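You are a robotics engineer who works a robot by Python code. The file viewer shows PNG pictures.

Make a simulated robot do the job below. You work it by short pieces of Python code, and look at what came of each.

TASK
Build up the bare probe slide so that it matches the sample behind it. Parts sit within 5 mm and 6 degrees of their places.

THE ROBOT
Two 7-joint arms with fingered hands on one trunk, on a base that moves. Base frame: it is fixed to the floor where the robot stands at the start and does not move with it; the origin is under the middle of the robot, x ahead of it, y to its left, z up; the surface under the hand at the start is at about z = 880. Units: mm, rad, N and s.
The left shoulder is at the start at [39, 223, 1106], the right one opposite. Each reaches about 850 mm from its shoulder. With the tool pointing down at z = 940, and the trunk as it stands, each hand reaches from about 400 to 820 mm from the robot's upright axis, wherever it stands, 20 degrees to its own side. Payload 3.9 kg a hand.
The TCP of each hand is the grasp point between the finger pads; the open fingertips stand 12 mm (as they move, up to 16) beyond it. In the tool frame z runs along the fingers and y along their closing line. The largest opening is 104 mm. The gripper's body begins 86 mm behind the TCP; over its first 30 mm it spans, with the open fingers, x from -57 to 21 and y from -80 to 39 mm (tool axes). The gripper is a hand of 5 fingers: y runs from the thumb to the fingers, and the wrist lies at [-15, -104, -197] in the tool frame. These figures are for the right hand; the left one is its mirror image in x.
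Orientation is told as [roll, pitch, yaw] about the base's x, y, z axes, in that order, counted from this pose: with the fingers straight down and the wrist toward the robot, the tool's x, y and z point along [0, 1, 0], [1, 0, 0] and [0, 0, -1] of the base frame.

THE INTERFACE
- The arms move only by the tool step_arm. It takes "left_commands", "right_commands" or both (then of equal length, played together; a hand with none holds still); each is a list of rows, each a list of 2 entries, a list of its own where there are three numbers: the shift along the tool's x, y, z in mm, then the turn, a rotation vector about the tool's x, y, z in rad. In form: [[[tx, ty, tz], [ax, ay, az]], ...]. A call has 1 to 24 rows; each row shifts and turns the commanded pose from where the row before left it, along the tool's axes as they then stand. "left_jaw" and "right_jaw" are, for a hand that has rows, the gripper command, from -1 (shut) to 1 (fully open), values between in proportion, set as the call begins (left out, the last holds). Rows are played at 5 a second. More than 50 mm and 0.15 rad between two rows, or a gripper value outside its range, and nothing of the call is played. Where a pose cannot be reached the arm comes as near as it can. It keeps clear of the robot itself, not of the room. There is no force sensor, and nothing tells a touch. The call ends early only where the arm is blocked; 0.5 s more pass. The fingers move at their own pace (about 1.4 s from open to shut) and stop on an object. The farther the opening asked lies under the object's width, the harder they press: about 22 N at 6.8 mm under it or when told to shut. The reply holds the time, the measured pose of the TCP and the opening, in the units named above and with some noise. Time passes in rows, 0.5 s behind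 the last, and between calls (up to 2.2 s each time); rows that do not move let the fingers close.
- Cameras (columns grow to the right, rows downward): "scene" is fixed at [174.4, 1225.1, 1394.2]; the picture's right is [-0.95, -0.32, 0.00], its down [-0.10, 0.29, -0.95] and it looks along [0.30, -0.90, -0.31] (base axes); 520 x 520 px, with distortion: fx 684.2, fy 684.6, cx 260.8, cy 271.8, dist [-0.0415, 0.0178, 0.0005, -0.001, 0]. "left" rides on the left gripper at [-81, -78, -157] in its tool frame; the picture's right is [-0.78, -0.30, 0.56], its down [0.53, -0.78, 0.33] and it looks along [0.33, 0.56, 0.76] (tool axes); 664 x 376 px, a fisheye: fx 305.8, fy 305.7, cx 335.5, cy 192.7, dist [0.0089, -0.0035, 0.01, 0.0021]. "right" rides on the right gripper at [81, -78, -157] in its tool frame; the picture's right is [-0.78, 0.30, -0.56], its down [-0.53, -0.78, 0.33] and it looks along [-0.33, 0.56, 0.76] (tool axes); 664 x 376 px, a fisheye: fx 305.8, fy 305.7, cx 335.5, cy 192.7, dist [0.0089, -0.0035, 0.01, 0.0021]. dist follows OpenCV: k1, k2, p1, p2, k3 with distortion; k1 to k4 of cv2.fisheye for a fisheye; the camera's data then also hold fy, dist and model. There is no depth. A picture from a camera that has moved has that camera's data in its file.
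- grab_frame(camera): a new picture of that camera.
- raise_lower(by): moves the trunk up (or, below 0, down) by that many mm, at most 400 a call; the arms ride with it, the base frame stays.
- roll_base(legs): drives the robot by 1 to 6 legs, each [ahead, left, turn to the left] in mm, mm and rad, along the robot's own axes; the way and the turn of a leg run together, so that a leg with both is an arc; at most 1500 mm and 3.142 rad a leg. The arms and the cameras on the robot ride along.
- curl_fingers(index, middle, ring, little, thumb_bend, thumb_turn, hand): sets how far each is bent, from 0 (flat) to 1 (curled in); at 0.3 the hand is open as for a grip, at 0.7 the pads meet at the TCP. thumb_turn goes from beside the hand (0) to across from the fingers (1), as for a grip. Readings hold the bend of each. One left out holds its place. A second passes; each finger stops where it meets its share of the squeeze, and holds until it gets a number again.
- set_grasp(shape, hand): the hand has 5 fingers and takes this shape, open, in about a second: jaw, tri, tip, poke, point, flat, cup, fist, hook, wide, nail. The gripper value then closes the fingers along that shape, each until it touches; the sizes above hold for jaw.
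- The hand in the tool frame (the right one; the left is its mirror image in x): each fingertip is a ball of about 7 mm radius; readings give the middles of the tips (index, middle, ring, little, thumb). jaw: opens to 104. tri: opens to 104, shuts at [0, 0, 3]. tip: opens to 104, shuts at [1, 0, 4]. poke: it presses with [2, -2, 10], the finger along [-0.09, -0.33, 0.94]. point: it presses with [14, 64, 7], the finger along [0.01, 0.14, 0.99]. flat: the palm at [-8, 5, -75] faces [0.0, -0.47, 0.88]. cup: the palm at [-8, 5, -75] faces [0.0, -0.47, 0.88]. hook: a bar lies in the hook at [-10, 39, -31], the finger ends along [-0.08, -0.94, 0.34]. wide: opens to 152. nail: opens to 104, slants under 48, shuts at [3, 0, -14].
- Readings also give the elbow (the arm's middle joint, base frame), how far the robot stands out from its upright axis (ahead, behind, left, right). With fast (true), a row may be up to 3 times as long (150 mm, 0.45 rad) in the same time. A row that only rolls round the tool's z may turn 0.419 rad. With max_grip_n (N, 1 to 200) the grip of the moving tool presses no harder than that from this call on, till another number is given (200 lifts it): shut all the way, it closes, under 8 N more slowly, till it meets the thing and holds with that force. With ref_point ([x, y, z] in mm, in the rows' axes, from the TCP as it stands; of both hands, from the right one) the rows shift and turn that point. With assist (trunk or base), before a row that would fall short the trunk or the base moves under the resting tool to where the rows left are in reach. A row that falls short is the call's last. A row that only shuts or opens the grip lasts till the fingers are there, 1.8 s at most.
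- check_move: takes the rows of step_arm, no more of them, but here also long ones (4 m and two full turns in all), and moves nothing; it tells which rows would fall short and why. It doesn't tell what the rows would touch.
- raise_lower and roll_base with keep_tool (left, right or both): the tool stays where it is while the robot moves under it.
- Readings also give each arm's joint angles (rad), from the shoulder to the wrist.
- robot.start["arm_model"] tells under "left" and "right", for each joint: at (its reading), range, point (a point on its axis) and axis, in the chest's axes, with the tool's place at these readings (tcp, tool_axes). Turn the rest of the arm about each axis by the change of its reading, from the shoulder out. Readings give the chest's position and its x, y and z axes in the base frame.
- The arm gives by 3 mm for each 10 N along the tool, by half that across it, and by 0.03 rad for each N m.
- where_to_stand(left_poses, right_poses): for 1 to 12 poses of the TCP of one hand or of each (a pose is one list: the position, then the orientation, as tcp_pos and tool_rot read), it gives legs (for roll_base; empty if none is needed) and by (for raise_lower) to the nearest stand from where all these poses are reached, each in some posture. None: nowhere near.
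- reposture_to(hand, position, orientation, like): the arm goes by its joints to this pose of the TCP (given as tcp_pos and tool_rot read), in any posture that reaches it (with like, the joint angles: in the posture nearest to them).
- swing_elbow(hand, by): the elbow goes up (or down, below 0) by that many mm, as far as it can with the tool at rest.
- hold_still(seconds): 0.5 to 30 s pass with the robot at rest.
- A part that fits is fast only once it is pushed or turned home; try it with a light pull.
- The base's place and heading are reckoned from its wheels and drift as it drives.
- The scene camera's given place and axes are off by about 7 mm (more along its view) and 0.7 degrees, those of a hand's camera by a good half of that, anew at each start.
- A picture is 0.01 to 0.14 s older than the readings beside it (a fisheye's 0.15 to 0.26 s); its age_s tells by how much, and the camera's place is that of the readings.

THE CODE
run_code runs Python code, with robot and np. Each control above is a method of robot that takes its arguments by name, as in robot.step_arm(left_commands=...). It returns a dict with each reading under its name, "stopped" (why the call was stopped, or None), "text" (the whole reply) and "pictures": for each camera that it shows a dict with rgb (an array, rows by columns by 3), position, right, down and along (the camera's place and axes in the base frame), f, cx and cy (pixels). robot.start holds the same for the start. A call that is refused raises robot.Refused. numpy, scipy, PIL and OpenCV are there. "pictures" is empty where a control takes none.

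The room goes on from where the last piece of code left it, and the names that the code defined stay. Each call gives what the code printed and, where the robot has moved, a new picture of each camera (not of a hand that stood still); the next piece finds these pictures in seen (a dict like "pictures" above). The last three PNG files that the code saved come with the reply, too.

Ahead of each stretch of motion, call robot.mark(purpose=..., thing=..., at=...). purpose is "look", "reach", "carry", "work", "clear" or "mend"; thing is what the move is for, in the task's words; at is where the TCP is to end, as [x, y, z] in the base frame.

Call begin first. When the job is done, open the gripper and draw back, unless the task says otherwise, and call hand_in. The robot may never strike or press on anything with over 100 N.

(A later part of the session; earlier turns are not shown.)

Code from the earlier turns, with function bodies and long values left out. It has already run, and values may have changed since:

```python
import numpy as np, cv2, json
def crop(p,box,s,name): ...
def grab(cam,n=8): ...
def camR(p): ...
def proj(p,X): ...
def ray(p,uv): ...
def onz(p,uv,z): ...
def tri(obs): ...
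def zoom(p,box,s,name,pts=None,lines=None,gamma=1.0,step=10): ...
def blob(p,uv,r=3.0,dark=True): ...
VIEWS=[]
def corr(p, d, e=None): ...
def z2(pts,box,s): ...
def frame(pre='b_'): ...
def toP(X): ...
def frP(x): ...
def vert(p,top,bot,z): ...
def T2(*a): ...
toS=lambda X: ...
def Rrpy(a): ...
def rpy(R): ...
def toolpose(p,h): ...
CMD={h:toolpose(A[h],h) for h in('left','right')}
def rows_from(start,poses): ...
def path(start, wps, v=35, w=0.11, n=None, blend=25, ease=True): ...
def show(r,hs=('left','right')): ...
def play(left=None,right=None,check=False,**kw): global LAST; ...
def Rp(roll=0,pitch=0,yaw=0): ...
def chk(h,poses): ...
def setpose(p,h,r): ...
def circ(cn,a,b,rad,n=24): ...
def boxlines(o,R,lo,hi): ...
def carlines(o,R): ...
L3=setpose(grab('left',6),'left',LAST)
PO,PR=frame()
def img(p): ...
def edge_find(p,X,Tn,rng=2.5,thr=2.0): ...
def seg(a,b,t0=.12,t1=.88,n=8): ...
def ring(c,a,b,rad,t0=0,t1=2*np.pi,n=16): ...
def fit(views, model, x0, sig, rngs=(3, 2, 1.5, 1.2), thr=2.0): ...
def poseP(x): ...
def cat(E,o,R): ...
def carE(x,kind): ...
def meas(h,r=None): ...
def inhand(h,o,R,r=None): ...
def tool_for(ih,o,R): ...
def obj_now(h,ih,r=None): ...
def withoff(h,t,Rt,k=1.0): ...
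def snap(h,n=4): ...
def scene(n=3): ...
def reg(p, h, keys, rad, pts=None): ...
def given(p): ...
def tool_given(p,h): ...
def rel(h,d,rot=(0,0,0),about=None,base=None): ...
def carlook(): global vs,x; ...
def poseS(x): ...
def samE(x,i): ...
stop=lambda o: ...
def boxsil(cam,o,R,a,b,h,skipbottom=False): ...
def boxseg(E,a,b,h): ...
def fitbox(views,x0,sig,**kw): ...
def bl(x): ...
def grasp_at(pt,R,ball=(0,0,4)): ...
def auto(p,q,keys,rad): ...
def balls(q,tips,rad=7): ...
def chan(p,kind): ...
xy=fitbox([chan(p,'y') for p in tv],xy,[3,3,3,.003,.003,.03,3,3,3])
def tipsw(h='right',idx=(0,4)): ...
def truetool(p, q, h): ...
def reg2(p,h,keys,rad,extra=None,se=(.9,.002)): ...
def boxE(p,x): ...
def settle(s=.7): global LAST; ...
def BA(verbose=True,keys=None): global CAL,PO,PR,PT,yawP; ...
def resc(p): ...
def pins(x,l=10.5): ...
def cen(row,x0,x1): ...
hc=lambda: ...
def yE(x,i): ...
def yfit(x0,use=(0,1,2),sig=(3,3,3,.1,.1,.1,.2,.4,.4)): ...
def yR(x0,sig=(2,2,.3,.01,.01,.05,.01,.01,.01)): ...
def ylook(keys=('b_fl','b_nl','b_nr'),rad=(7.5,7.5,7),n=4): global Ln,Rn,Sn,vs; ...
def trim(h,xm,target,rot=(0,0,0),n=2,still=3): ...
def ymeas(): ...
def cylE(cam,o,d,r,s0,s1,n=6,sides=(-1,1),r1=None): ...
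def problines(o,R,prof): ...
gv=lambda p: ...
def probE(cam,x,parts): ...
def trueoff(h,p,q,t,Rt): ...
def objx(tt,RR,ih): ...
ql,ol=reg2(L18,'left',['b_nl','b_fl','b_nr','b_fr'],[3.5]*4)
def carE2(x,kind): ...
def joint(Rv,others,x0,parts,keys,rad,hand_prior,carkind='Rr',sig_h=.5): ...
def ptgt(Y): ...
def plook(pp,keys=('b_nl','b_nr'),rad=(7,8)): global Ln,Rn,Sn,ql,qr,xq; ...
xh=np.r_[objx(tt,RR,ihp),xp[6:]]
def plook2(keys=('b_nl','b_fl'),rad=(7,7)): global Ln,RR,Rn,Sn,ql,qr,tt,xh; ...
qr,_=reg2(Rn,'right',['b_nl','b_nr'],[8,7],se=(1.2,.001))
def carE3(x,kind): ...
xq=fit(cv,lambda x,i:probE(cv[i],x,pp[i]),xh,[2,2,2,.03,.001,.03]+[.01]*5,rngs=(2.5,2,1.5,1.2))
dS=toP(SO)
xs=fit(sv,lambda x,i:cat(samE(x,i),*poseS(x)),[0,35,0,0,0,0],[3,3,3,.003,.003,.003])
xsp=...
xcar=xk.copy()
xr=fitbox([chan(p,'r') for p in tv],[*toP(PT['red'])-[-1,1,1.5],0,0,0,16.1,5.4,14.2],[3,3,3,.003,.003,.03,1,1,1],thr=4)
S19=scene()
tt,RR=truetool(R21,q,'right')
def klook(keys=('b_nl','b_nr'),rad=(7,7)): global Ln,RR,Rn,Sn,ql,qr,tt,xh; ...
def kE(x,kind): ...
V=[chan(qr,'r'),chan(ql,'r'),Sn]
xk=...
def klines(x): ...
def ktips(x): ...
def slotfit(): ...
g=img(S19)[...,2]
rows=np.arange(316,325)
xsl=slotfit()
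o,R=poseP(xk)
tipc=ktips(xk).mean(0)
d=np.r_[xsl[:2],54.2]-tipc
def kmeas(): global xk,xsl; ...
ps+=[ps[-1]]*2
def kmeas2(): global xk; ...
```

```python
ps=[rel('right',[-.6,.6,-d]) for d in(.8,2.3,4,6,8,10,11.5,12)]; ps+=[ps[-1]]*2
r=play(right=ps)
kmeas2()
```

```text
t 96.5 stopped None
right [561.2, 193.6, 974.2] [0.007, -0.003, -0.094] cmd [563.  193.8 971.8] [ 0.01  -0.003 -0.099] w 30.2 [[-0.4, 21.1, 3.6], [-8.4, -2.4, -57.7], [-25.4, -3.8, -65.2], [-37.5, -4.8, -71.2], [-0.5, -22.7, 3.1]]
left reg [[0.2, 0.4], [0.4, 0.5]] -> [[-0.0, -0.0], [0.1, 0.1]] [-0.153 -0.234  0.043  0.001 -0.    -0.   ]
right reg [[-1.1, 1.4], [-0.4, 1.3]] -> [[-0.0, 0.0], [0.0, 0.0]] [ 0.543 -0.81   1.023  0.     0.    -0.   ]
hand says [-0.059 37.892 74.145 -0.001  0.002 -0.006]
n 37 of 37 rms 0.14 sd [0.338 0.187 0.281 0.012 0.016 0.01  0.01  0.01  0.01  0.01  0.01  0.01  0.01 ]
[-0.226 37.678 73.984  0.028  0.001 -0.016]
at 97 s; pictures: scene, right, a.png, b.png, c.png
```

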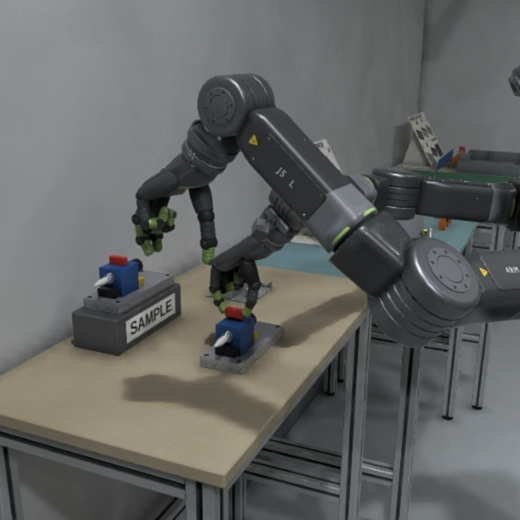

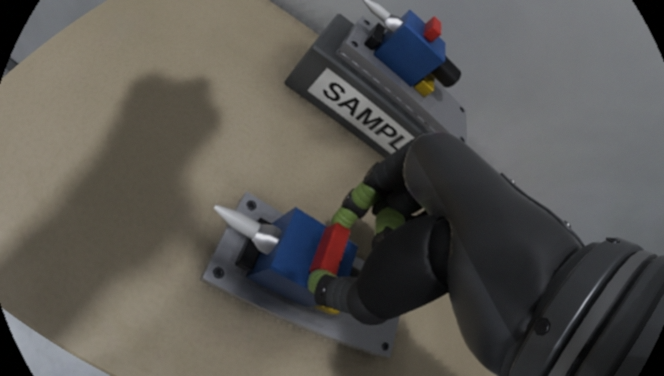

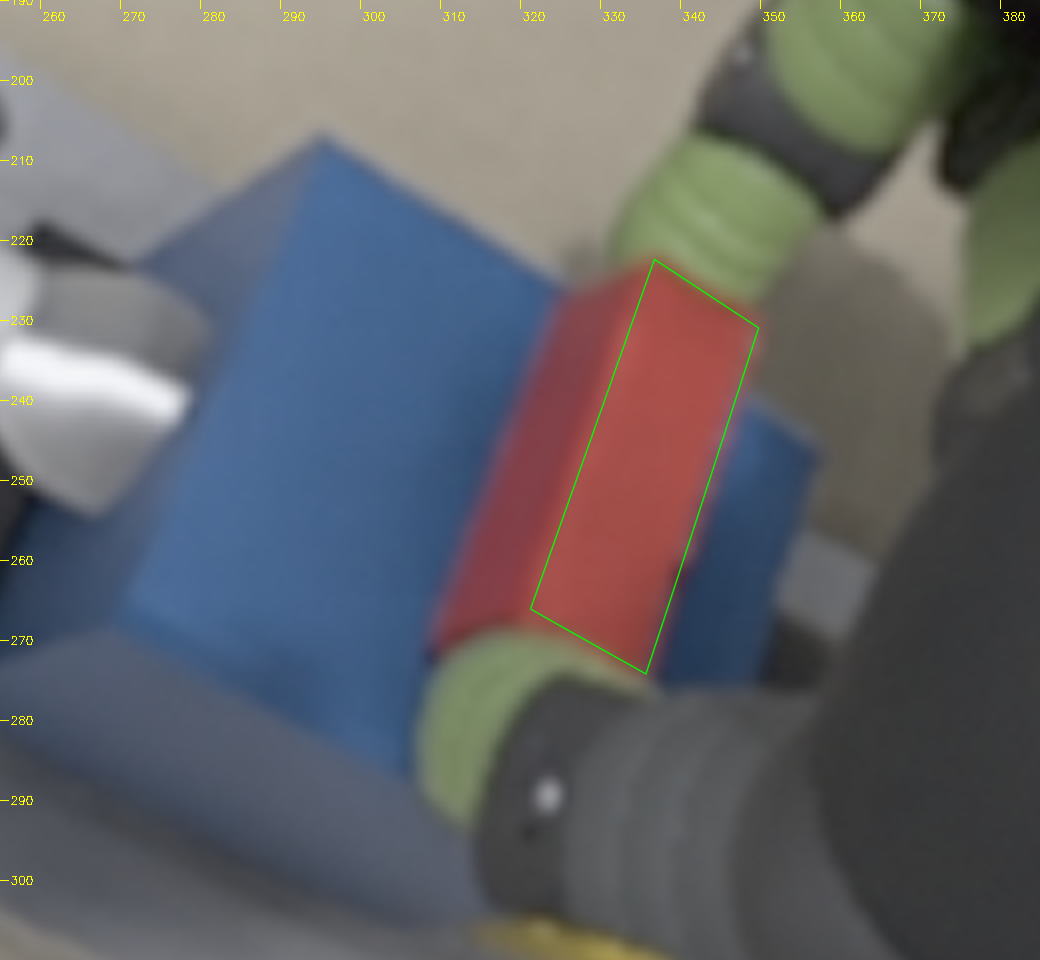

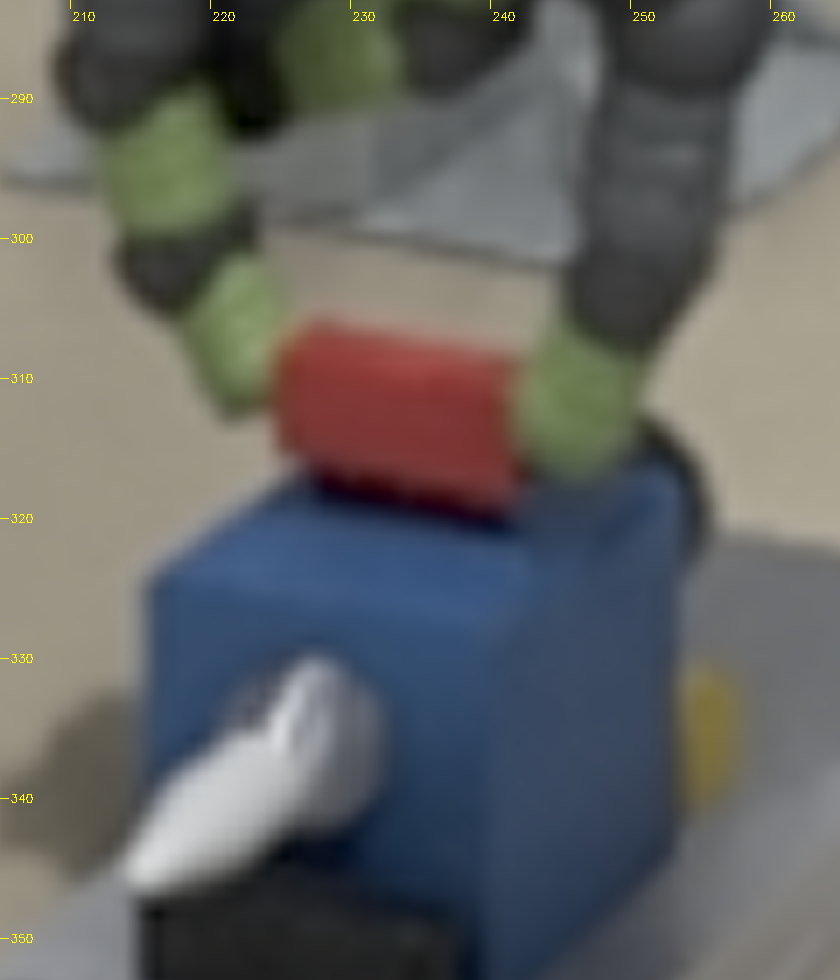

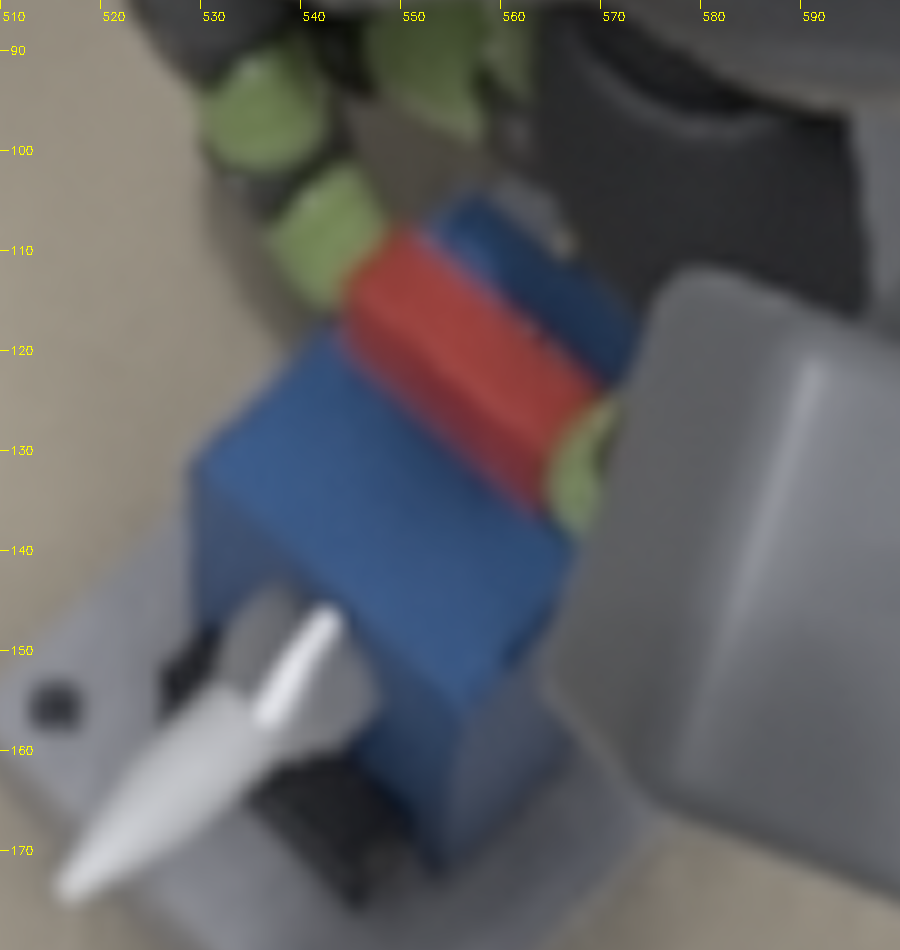

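```python
k0=CMD['right']
ps=[rel('right',[-.3,-.3,-d]) for d in(1.5,4,6.5,8.5,10.5,12,12.5)]; ps+=[ps[-1]]*2
r=play(right=ps,right_jaw=-1,max_grip_n=11)
kmeas2()
sv=[chan(p,'r') for p in (VIEWS[1]['q'],gv(L3),VIEWS[0]['q'],qr)]
xsr=fitbox(sv,np.r_[dS+[-.5,34.3,66],0,0,0,xr[6:]],[2,2,2,.003,.003,.003,.3,.3,.3],thr=4); print('sample key',(xsr[:3]-dS).round(2))
```

```text
t 98.4 stopped None
right [561.0, 194.3, 964.8] [0.008, -0.01, -0.092] cmd [562.7 193.5 959.3] [ 0.01  -0.003 -0.099] w 28.4 [[-0.4, 21.1, 3.6], [-8.4, -2.4, -57.7], [-25.4, -3.8, -65.2], [-37.5, -4.8, -71.2], [-1.1, -21.5, 2.9]]
left reg [[0.0, 0.2], [0.2, 0.2]] -> [[-0.1, 0.0], [0.1, 0.0]] [-0.062 -0.105  0.015  0.    -0.    -0.   ]
right reg [[-2.7, 0.4], [-1.8, 0.4]] -> [[-0.1, 0.1], [0.0, -0.1]] [ 1.849 -0.212  0.476 -0.     0.     0.   ]
hand says [-0.782 37.364 65.67  -0.    -0.005 -0.004]
n 37 of 37 rms 0.08 sd [0.328 0.188 0.283 0.012 0.016 0.01  0.01  0.01  0.01  0.01  0.01  0.01  0.01 ]
[-0.418 36.705 66.778  0.038 -0.006  0.006]
n 111 of 112 rms 0.37 sd [0.18  0.076 0.103 0.003 0.003 0.003 0.179 0.084 0.158]
sample key [-0.54 34.99 66.92]
at 98 s; pictures: scene, right, a.png, b.png, c.png
```

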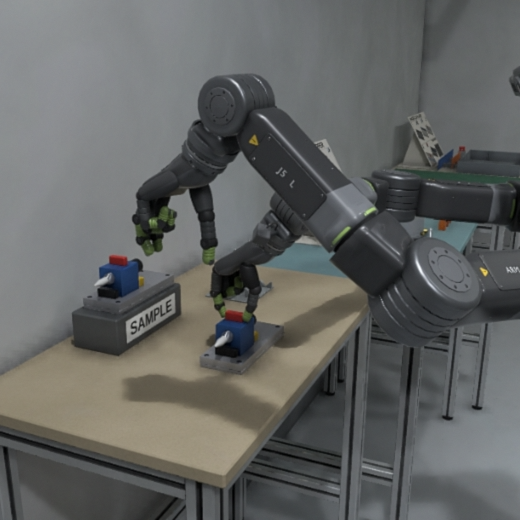

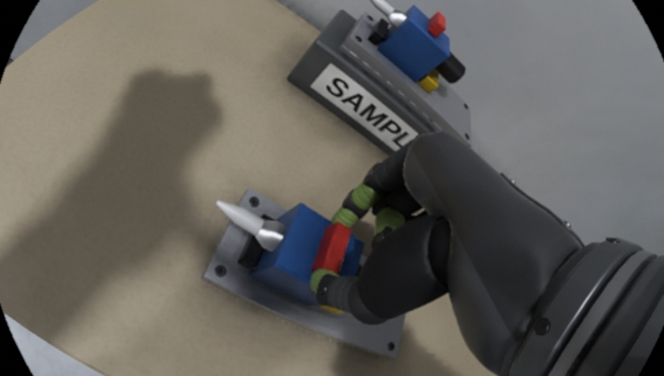

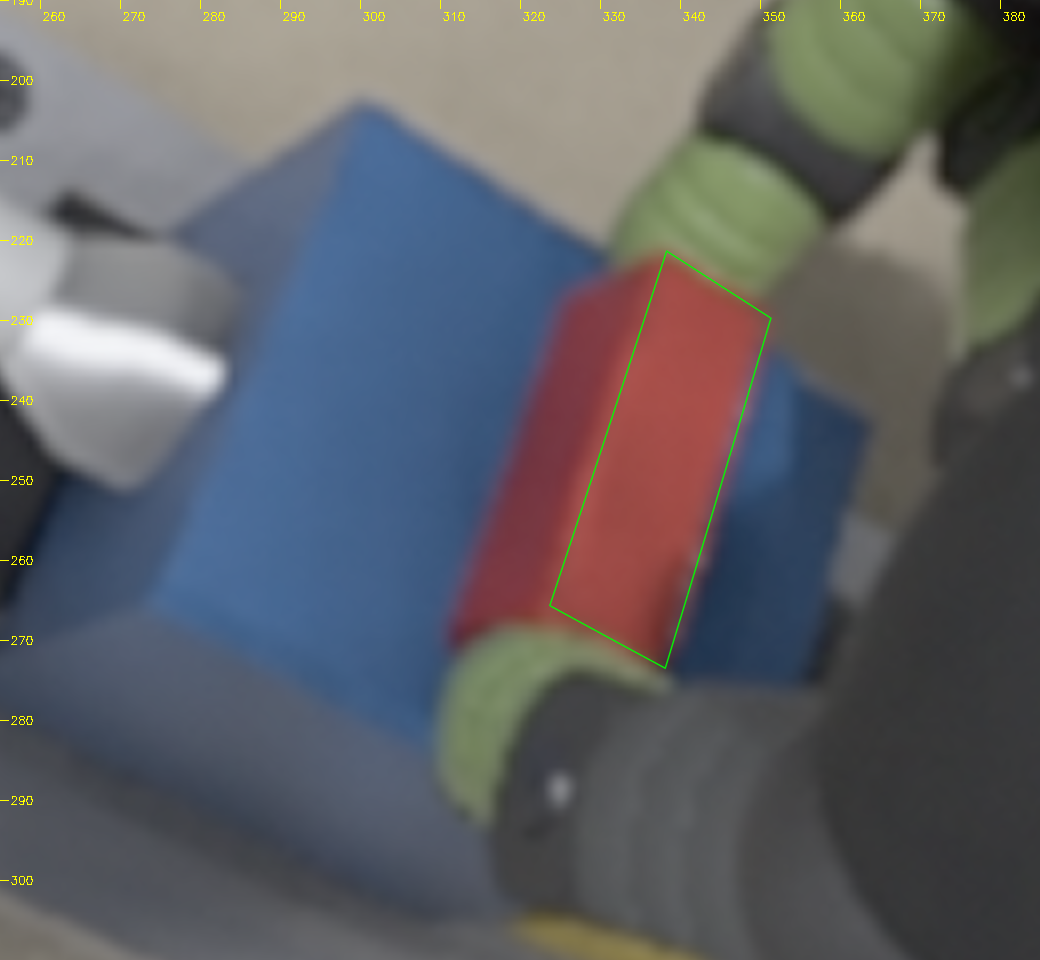

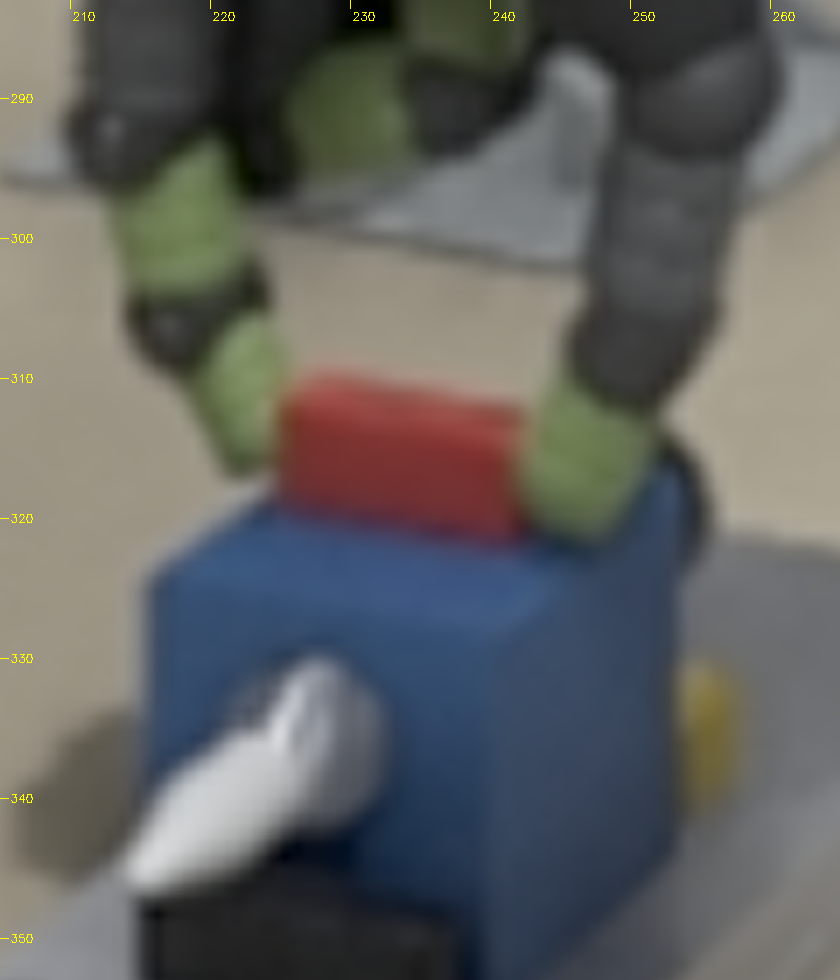

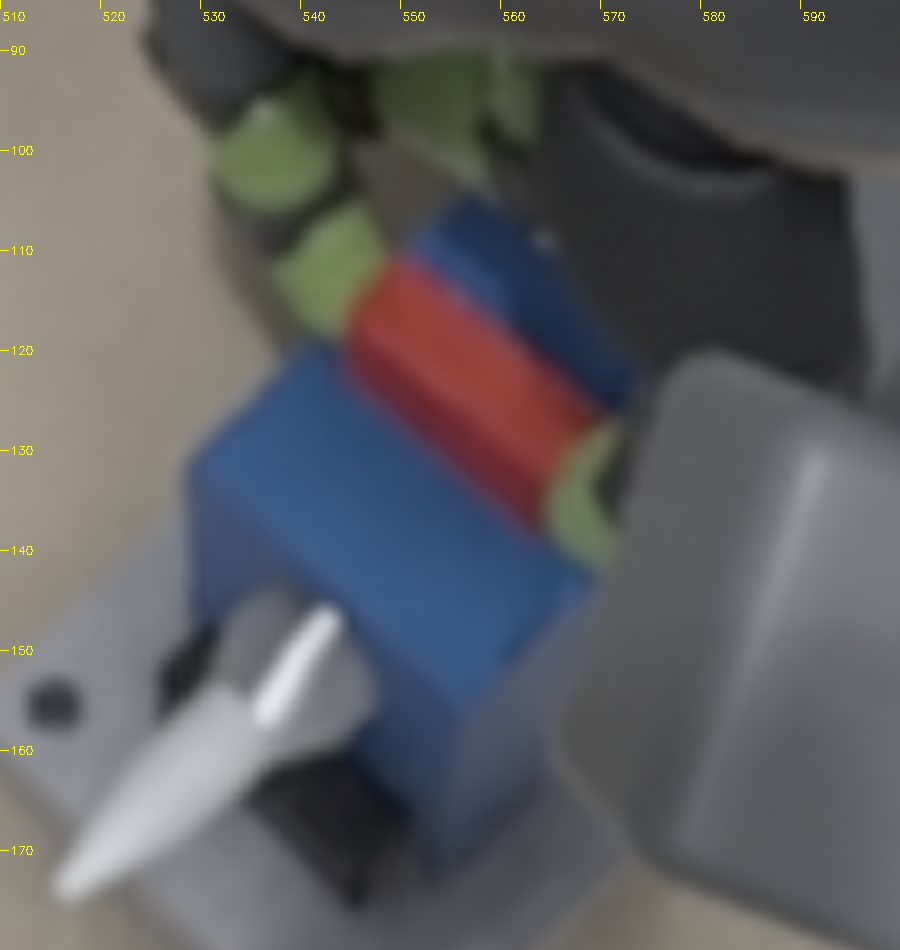

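```python
kS=CMD['right']
ps=[rel('right',[0,.3,d],base=kS) for d in(-1.5,-2.5,-2.5,-2.5,0,3,6,7.5,8)]; ps+=[ps[-1]]*2
r=play(right=ps,right_jaw=-1,max_grip_n=12)
kmeas2()
```

```text
t 100.7 stopped None
right [562.0, 194.4, 969.3] [0.007, -0.004, -0.093] cmd [562.7 193.8 967.3] [ 0.01  -0.003 -0.099] w 27.8 [[-0.4, 21.1, 3.6], [-8.4, -2.4, -57.7], [-25.4, -3.8, -65.2], [-37.5, -4.8, -71.2], [-1.0, -23.2, 2.6]]
left reg [[0.0, 0.3], [0.1, 0.1]] -> [[-0.0, 0.1], [0.1, -0.1]] [-0.037 -0.128  0.026  0.    -0.    -0.   ]
right reg [[-2.1, -1.3], [-1.1, -0.6]] -> [[-0.1, 0.0], [0.0, -0.0]] [ 1.218  1.086  0.751 -0.     0.     0.   ]
hand says [-0.822 37.279 69.173 -0.001  0.001 -0.005]
n 37 of 37 rms 0.1 sd [0.335 0.183 0.274 0.012 0.016 0.01  0.01  0.01  0.01  0.01  0.01  0.01  0.01 ]
[-0.804 36.983 69.437  0.037  0.005  0.01 ]
at 101 s; pictures: scene, right, a.png, b.png, c.png
```

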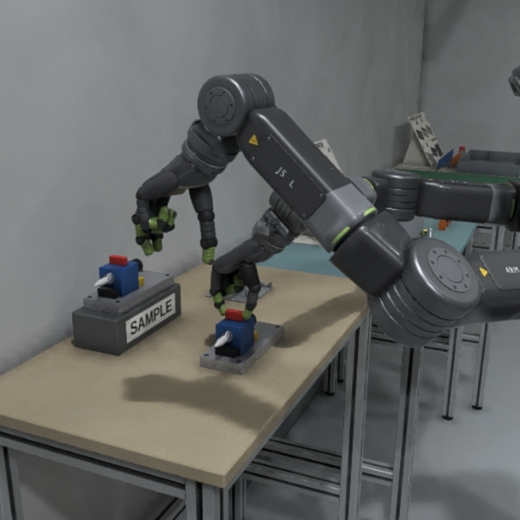

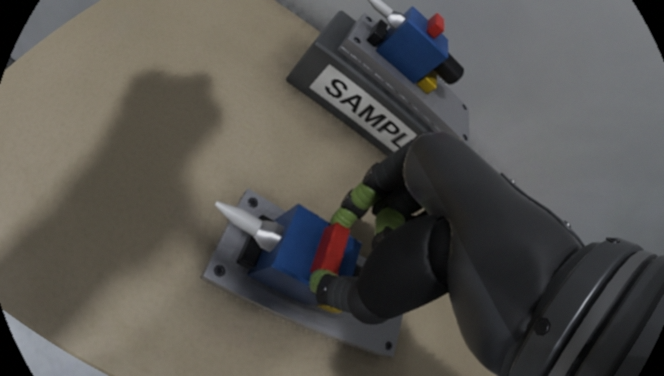

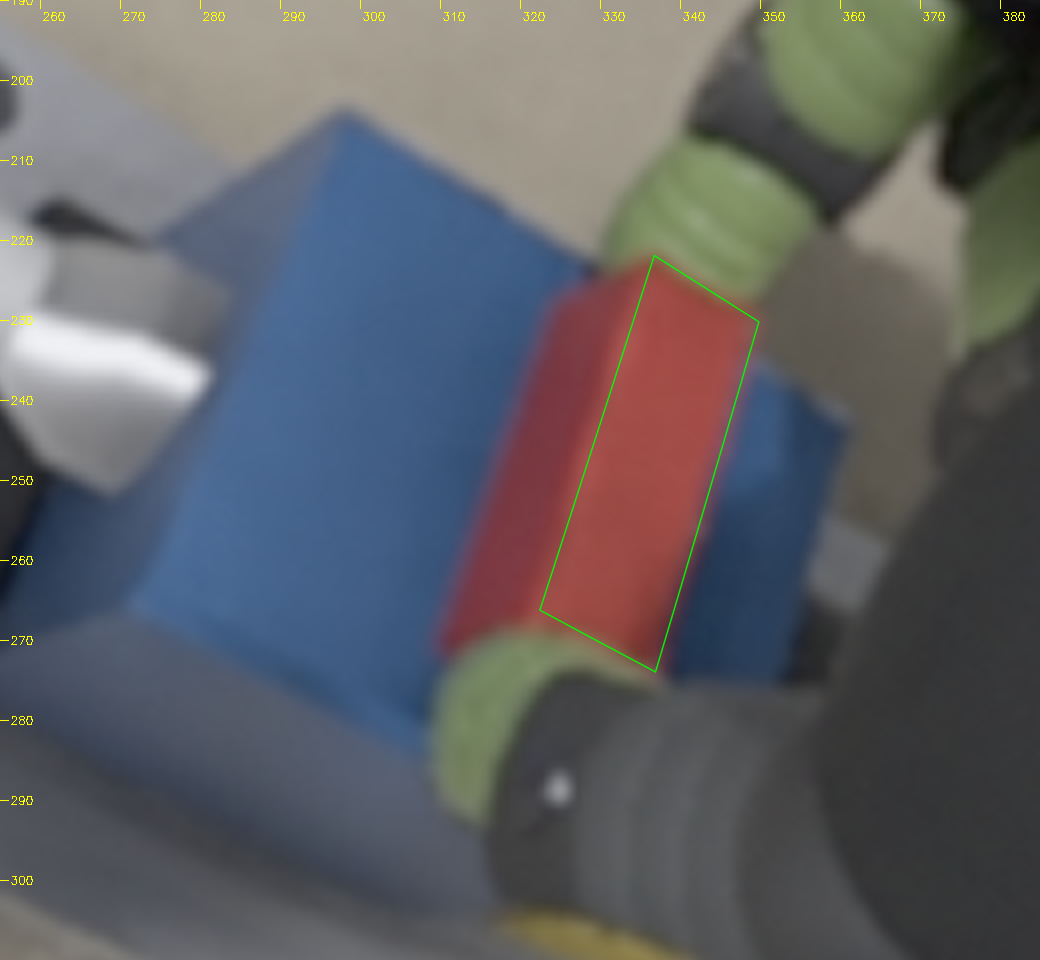

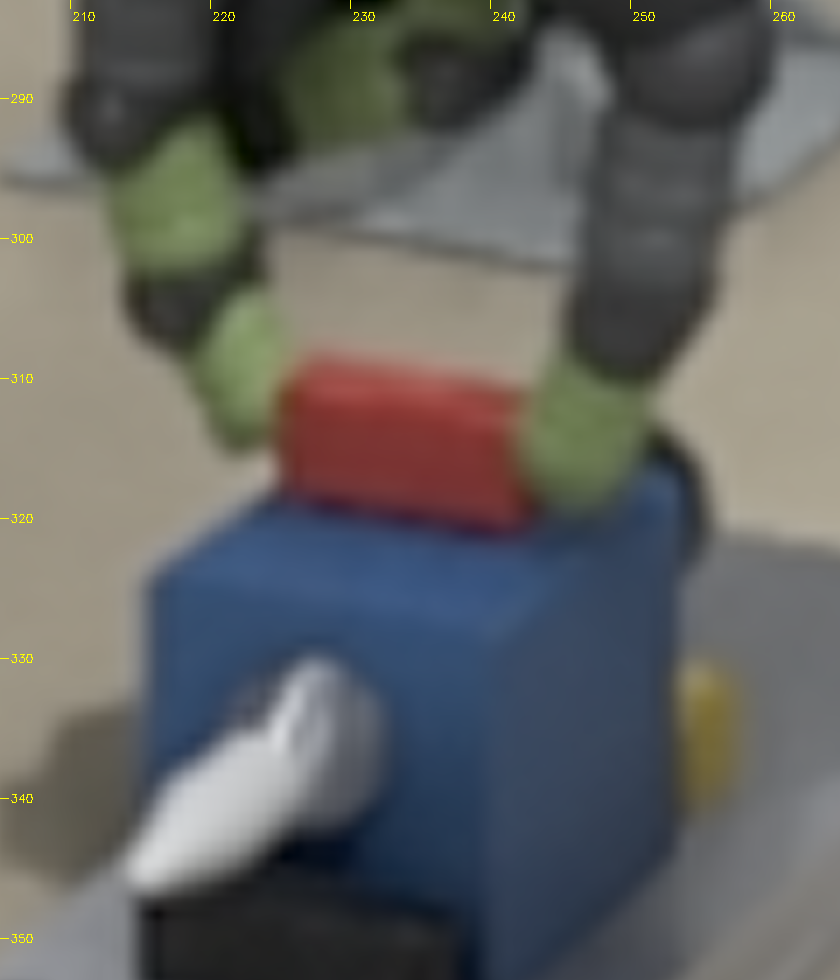

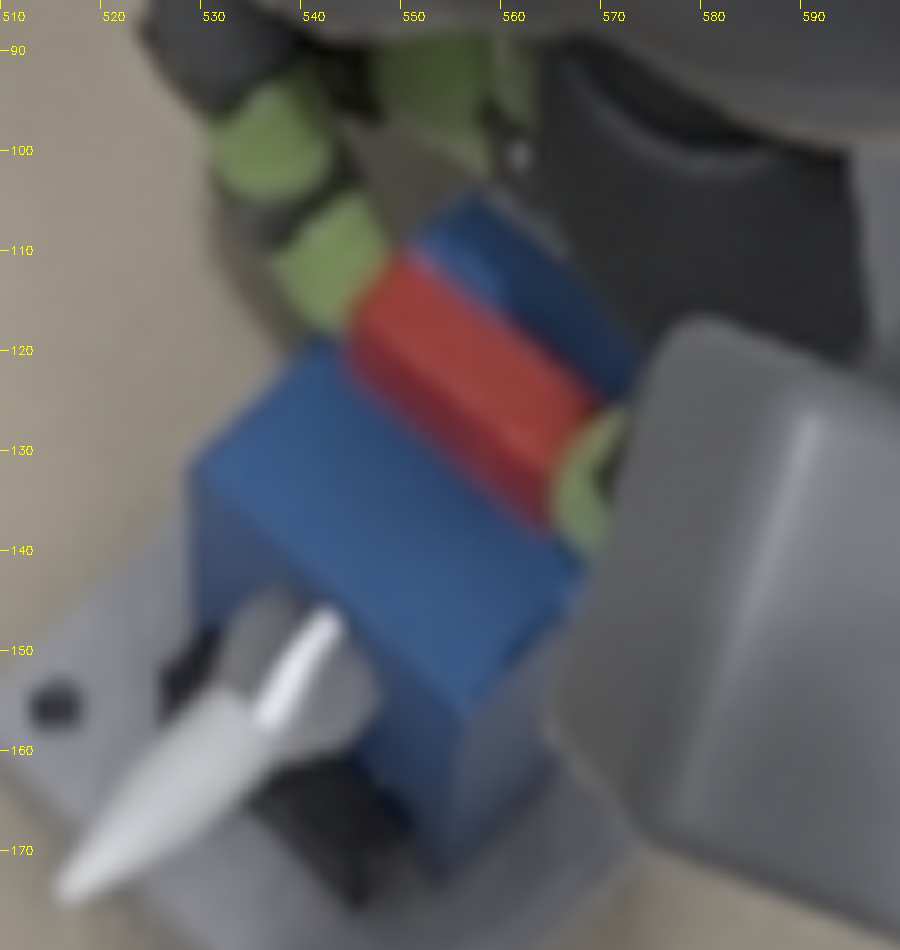

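```python
robot.mark(purpose='work',thing='red key and carriage to the sample\'s place',at=(meas('right')[0]+PR@[0,-3,-3.5]).tolist())
ps=[rel('right',d) for d in([0,-1,-1],[0,-2.2,-1.8],[0,-3.4,-2.1],[0,-3.9,-2.4],[0,-3.7,-4],[0,-3.3,-5.5])]; ps+=[ps[-1]]*2
r=play(right=ps,right_jaw=-1,max_grip_n=9)
kmeas2()
cv=[qr,ql,Sn]; pp=[('cone','neck'),('cone','neck'),('cone',)]
xq2=fit(cv,lambda x,i:probE(cv[i],x,pp[i]),np.r_[xq[0],xq[1]-2,xq[2:]],[2,3,2,.01,.001,.01]+[.01]*5,rngs=(2.5,2,1.5,1.2)); print('probe',xq2[:6].round(3))
```

```text
t 102.4 stopped None
right [563.0, 190.1, 965.6] [0.007, -0.008, -0.093] cmd [562.4 190.5 961.8] [ 0.01  -0.003 -0.099] w 28.4 [[0.8, 21.2, 3.4], [-8.4, -2.4, -57.7], [-25.4, -3.8, -65.2], [-37.5, -4.8, -71.2], [0.6, -23.1, 3.6]]
left reg [[0.1, 0.1], [0.2, 0.2]] -> [[-0.0, -0.0], [0.1, 0.0]] [-0.064 -0.07   0.017  0.    -0.    -0.   ]
right reg [[-0.5, -2.1], [-0.6, -1.7]] -> [[-0.0, 0.0], [0.0, -0.1]] [ 0.534  1.36  -0.619 -0.     0.     0.   ]
hand says [-0.666 33.914 66.025 -0.001 -0.003 -0.005]
n 37 of 37 rms 0.09 sd [0.329 0.188 0.285 0.012 0.016 0.01  0.01  0.01  0.01  0.01  0.01  0.01  0.01 ]
[-0.355 34.776 66.814  0.041 -0.007 -0.008]
n 46 of 46 rms 0.23 sd [0.178 0.229 0.367 0.01  0.001 0.006 0.01  0.01  0.01  0.01  0.01 ]
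probe [  0.008 110.78   33.494   0.004   0.002  -0.013]
at 102 s; pictures: scene, right, a.png, b.png, c.png
```

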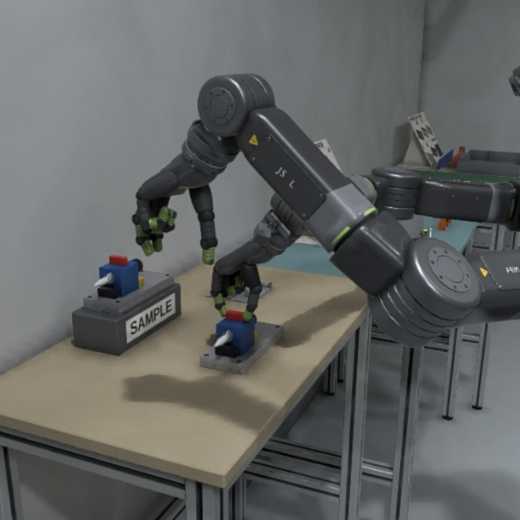

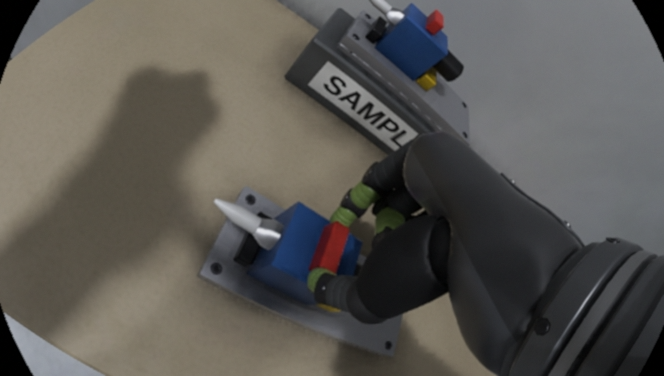

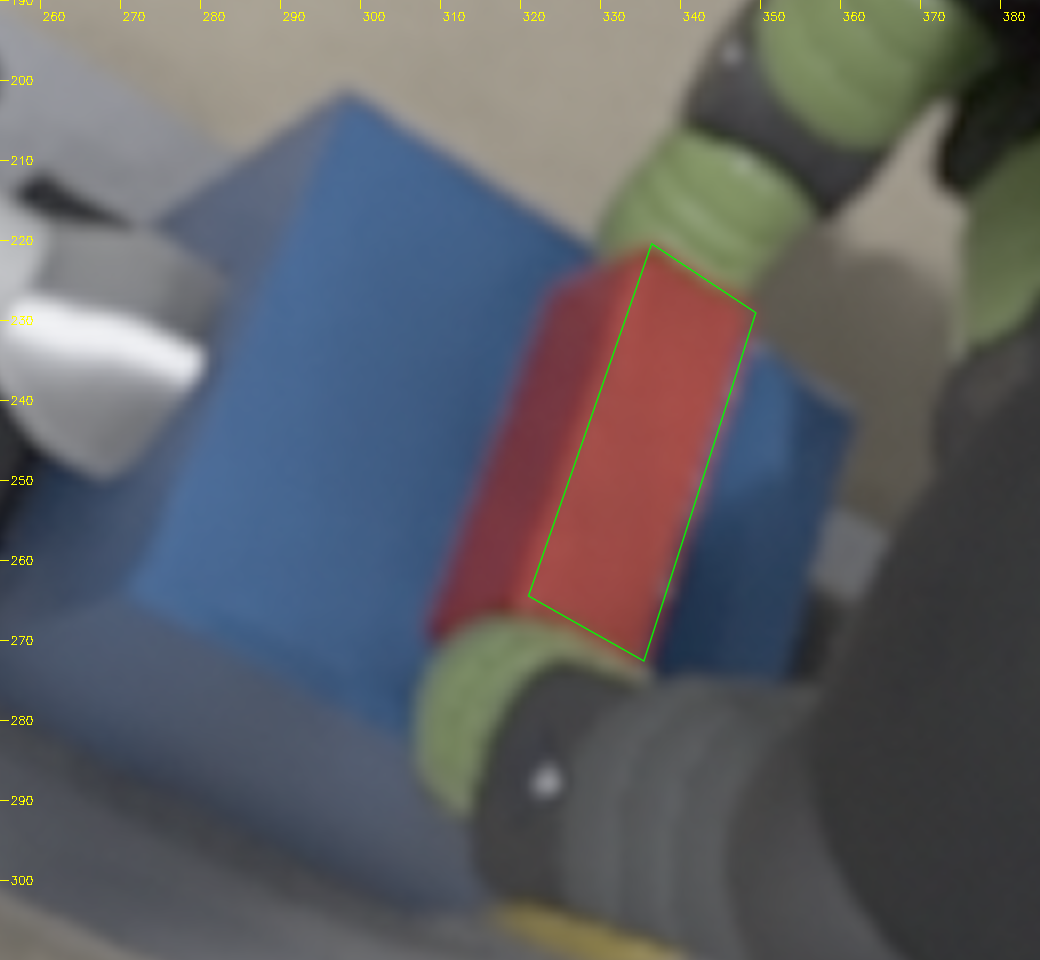

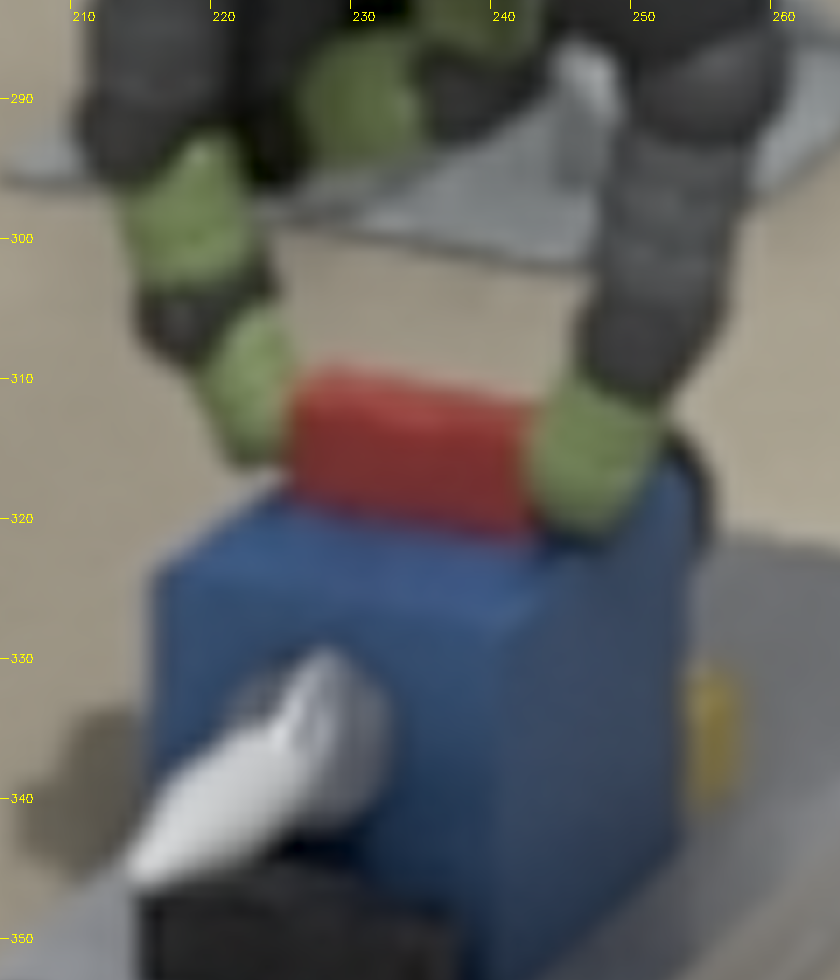

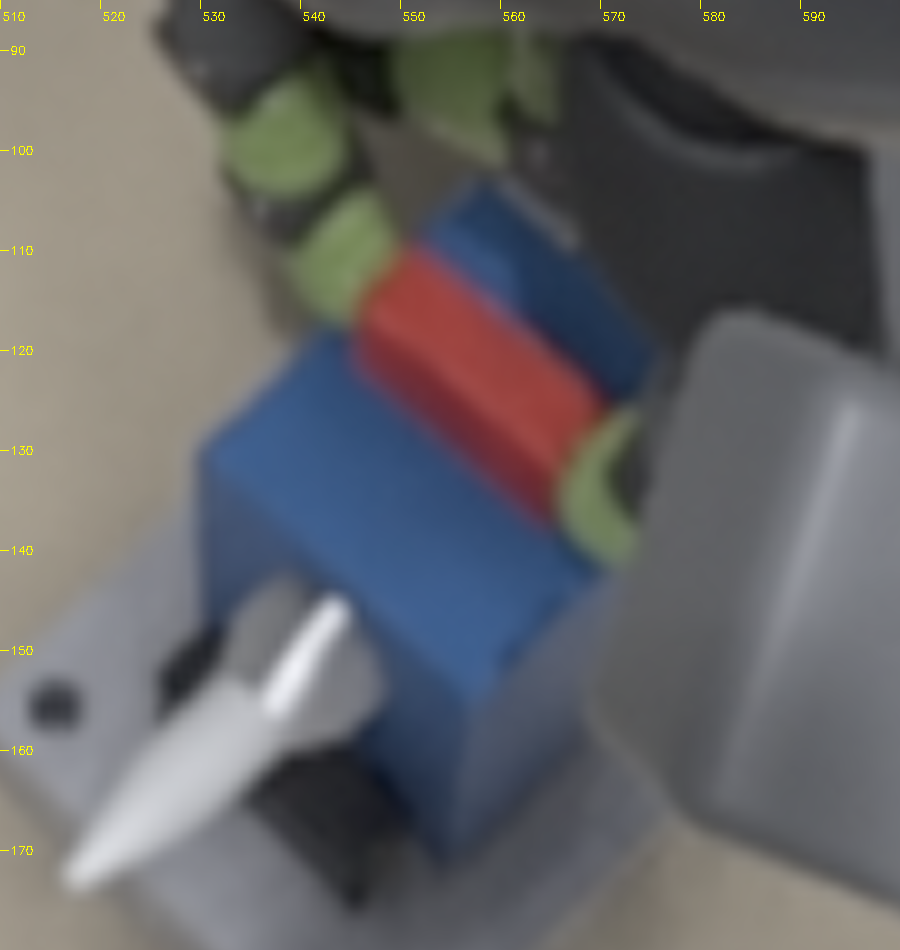

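```python
end=frP([-25,-120,185])
robot.mark(purpose='clear',thing='red key',at=end.tolist())
p0,Rc=CMD['right']
ps=[rel('right',[0,0,.7]),rel('right',[0,0,1.5]),rel('right',[0,0,3])]
ps+=path(ps[-1],[(p0+PR@[0,-3,55],Rc),(end,Rp(0,0))],v=28,blend=22); ps+=[ps[-1]]*3
r=play(right=ps,right_jaw=0.6)
Rn=snap('right',6); Sn=scene(5); Ln=snap('left',5)
ql,_=reg2(Ln,'left',['b_nl','b_fl','b_nr','b_fr'],[3.5]*4); qr,_=reg2(Rn,'right',['b_nl','b_nr','b_fr','s_nl','s_nr','s_fr'],[3.5,4.5,4.5,3.5,3.5,3.5],se=(1.2,.002))
cv=[qr,ql,Sn]
xq2=fit(cv,lambda x,i:probE(cv[i],x,[('cone','end'),('cone','neck','end'),('cone','end')][i]),xq2,[2,3,2,.02,.001,.02]+[.01]*5,rngs=(2,1.5,1.2)); print('probe',xq2[:6].round(3),'sample',(xsp[:3]-dS).round(2))
xk2=fitbox([chan(p,'r') for p in cv],np.r_[-.4,35,66.8,0,0,0,xr[6:]],[2,2,2,.05,.05,.05,.2,.2,.2],thr=4); print('key',xk2[:6].round(3),'sample',(xsr[:3]-dS).round(2))
def cE(x,i):
    w,l,h=x[6:9]
    return [[seg((-w,-l,0),(-w,l,0)),seg((w,-l,h),(w,l,h),.05,.3,3),seg((-w,l,0),(-w,l,h),.4,.6,3),seg((w,l,h),(-w,l,h),.05,.3,3)],carE3(x,'L')[1:]+[seg((w,-l,h),(-w,-l,h),.05,.25,3)],carE3(x,'S')[:2]][i]
xc2=fit(cv,lambda x,i:cat(cE(x,i),*poseP(x)),np.r_[-.7,35.3,0,0,0,0,xcar[6:]],[1,2,.5,.01,.01,.02]+[.01]*7,rngs=(2,1.5,1.2)); print('carriage',xc2[:6].round(3),'sample',xs[:3].round(2))
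yb=lambda d:bl(np.r_[d+[-.1,-5.9,14.3],0,0,0,xy[6:]])
zoom(qr,(80,0,380,290),3.6,'a.png',gamma=.7,lines=yb(np.zeros(3))+yb(dS))
zoom(Sn,(65,240,295,385),4.8,'b.png',gamma=.7)
zoom(ql,(375,0,645,205),4,'c.png',gamma=.7)
```

```text
t 107.2 stopped None
right [520.3, 39.7, 1089.4] [-0.003, -0.006, -0.085] cmd [ 522.1   38.7 1087.1] [ 0.     0.    -0.086] w 82.5 [[0.2, 48.8, 3.6], [-9.0, -4.6, -48.3], [-25.6, -7.0, -54.3], [-36.9, -7.8, -61.5], [-0.4, -48.5, 3.2]]
left reg [[0.4, 0.4], [0.4, 0.5], [0.5, 0.5], [0.4, 0.3]] -> [[-0.0, -0.1], [-0.0, 0.1], [0.1, 0.1], [-0.0, -0.1]] [-0.083 -0.368  0.25   0.    -0.001 -0.001]
right reg [[-0.1, -0.7], [-0.2, -0.6], [-0.2, -0.7], [-0.5, -0.4], [-0.4, -0.9], [-0.3, -0.8]] -> [[0.1, -0.1], [-0.0, 0.2], [0.0, 0.0], [-0.1, 0.1], [-0.1, -0.1], [0.1, -0.1]] [ 0.456  0.686  0.047 -0.001 -0.     0.001]
n 53 of 53 rms 0.21 sd [0.163 0.147 0.34  0.004 0.001 0.004 0.01  0.01  0.01  0.01  0.01 ]
probe [  0.021 110.317  33.381   0.008   0.002  -0.01 ] sample [ -0.62 108.92  34.57]
n 84 of 84 rms 0.31 sd [0.172 0.161 0.204 0.019 0.016 0.01  0.104 0.104 0.328]
key [-1.269 34.763 67.917  0.106  0.009 -0.009] sample [-0.54 34.99 66.92]
n 52 of 53 rms 0.29 sd [0.165 0.34  0.296 0.009 0.005 0.006 0.01  0.01  0.01  0.01  0.01  0.01  0.01 ]
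carriage [-1.423 35.249 -0.478 -0.003  0.019 -0.01 ] sample [-0.5  34.28  0.15]
at 107 s; pictures: scene, right, a.png, b.png, c.png
```

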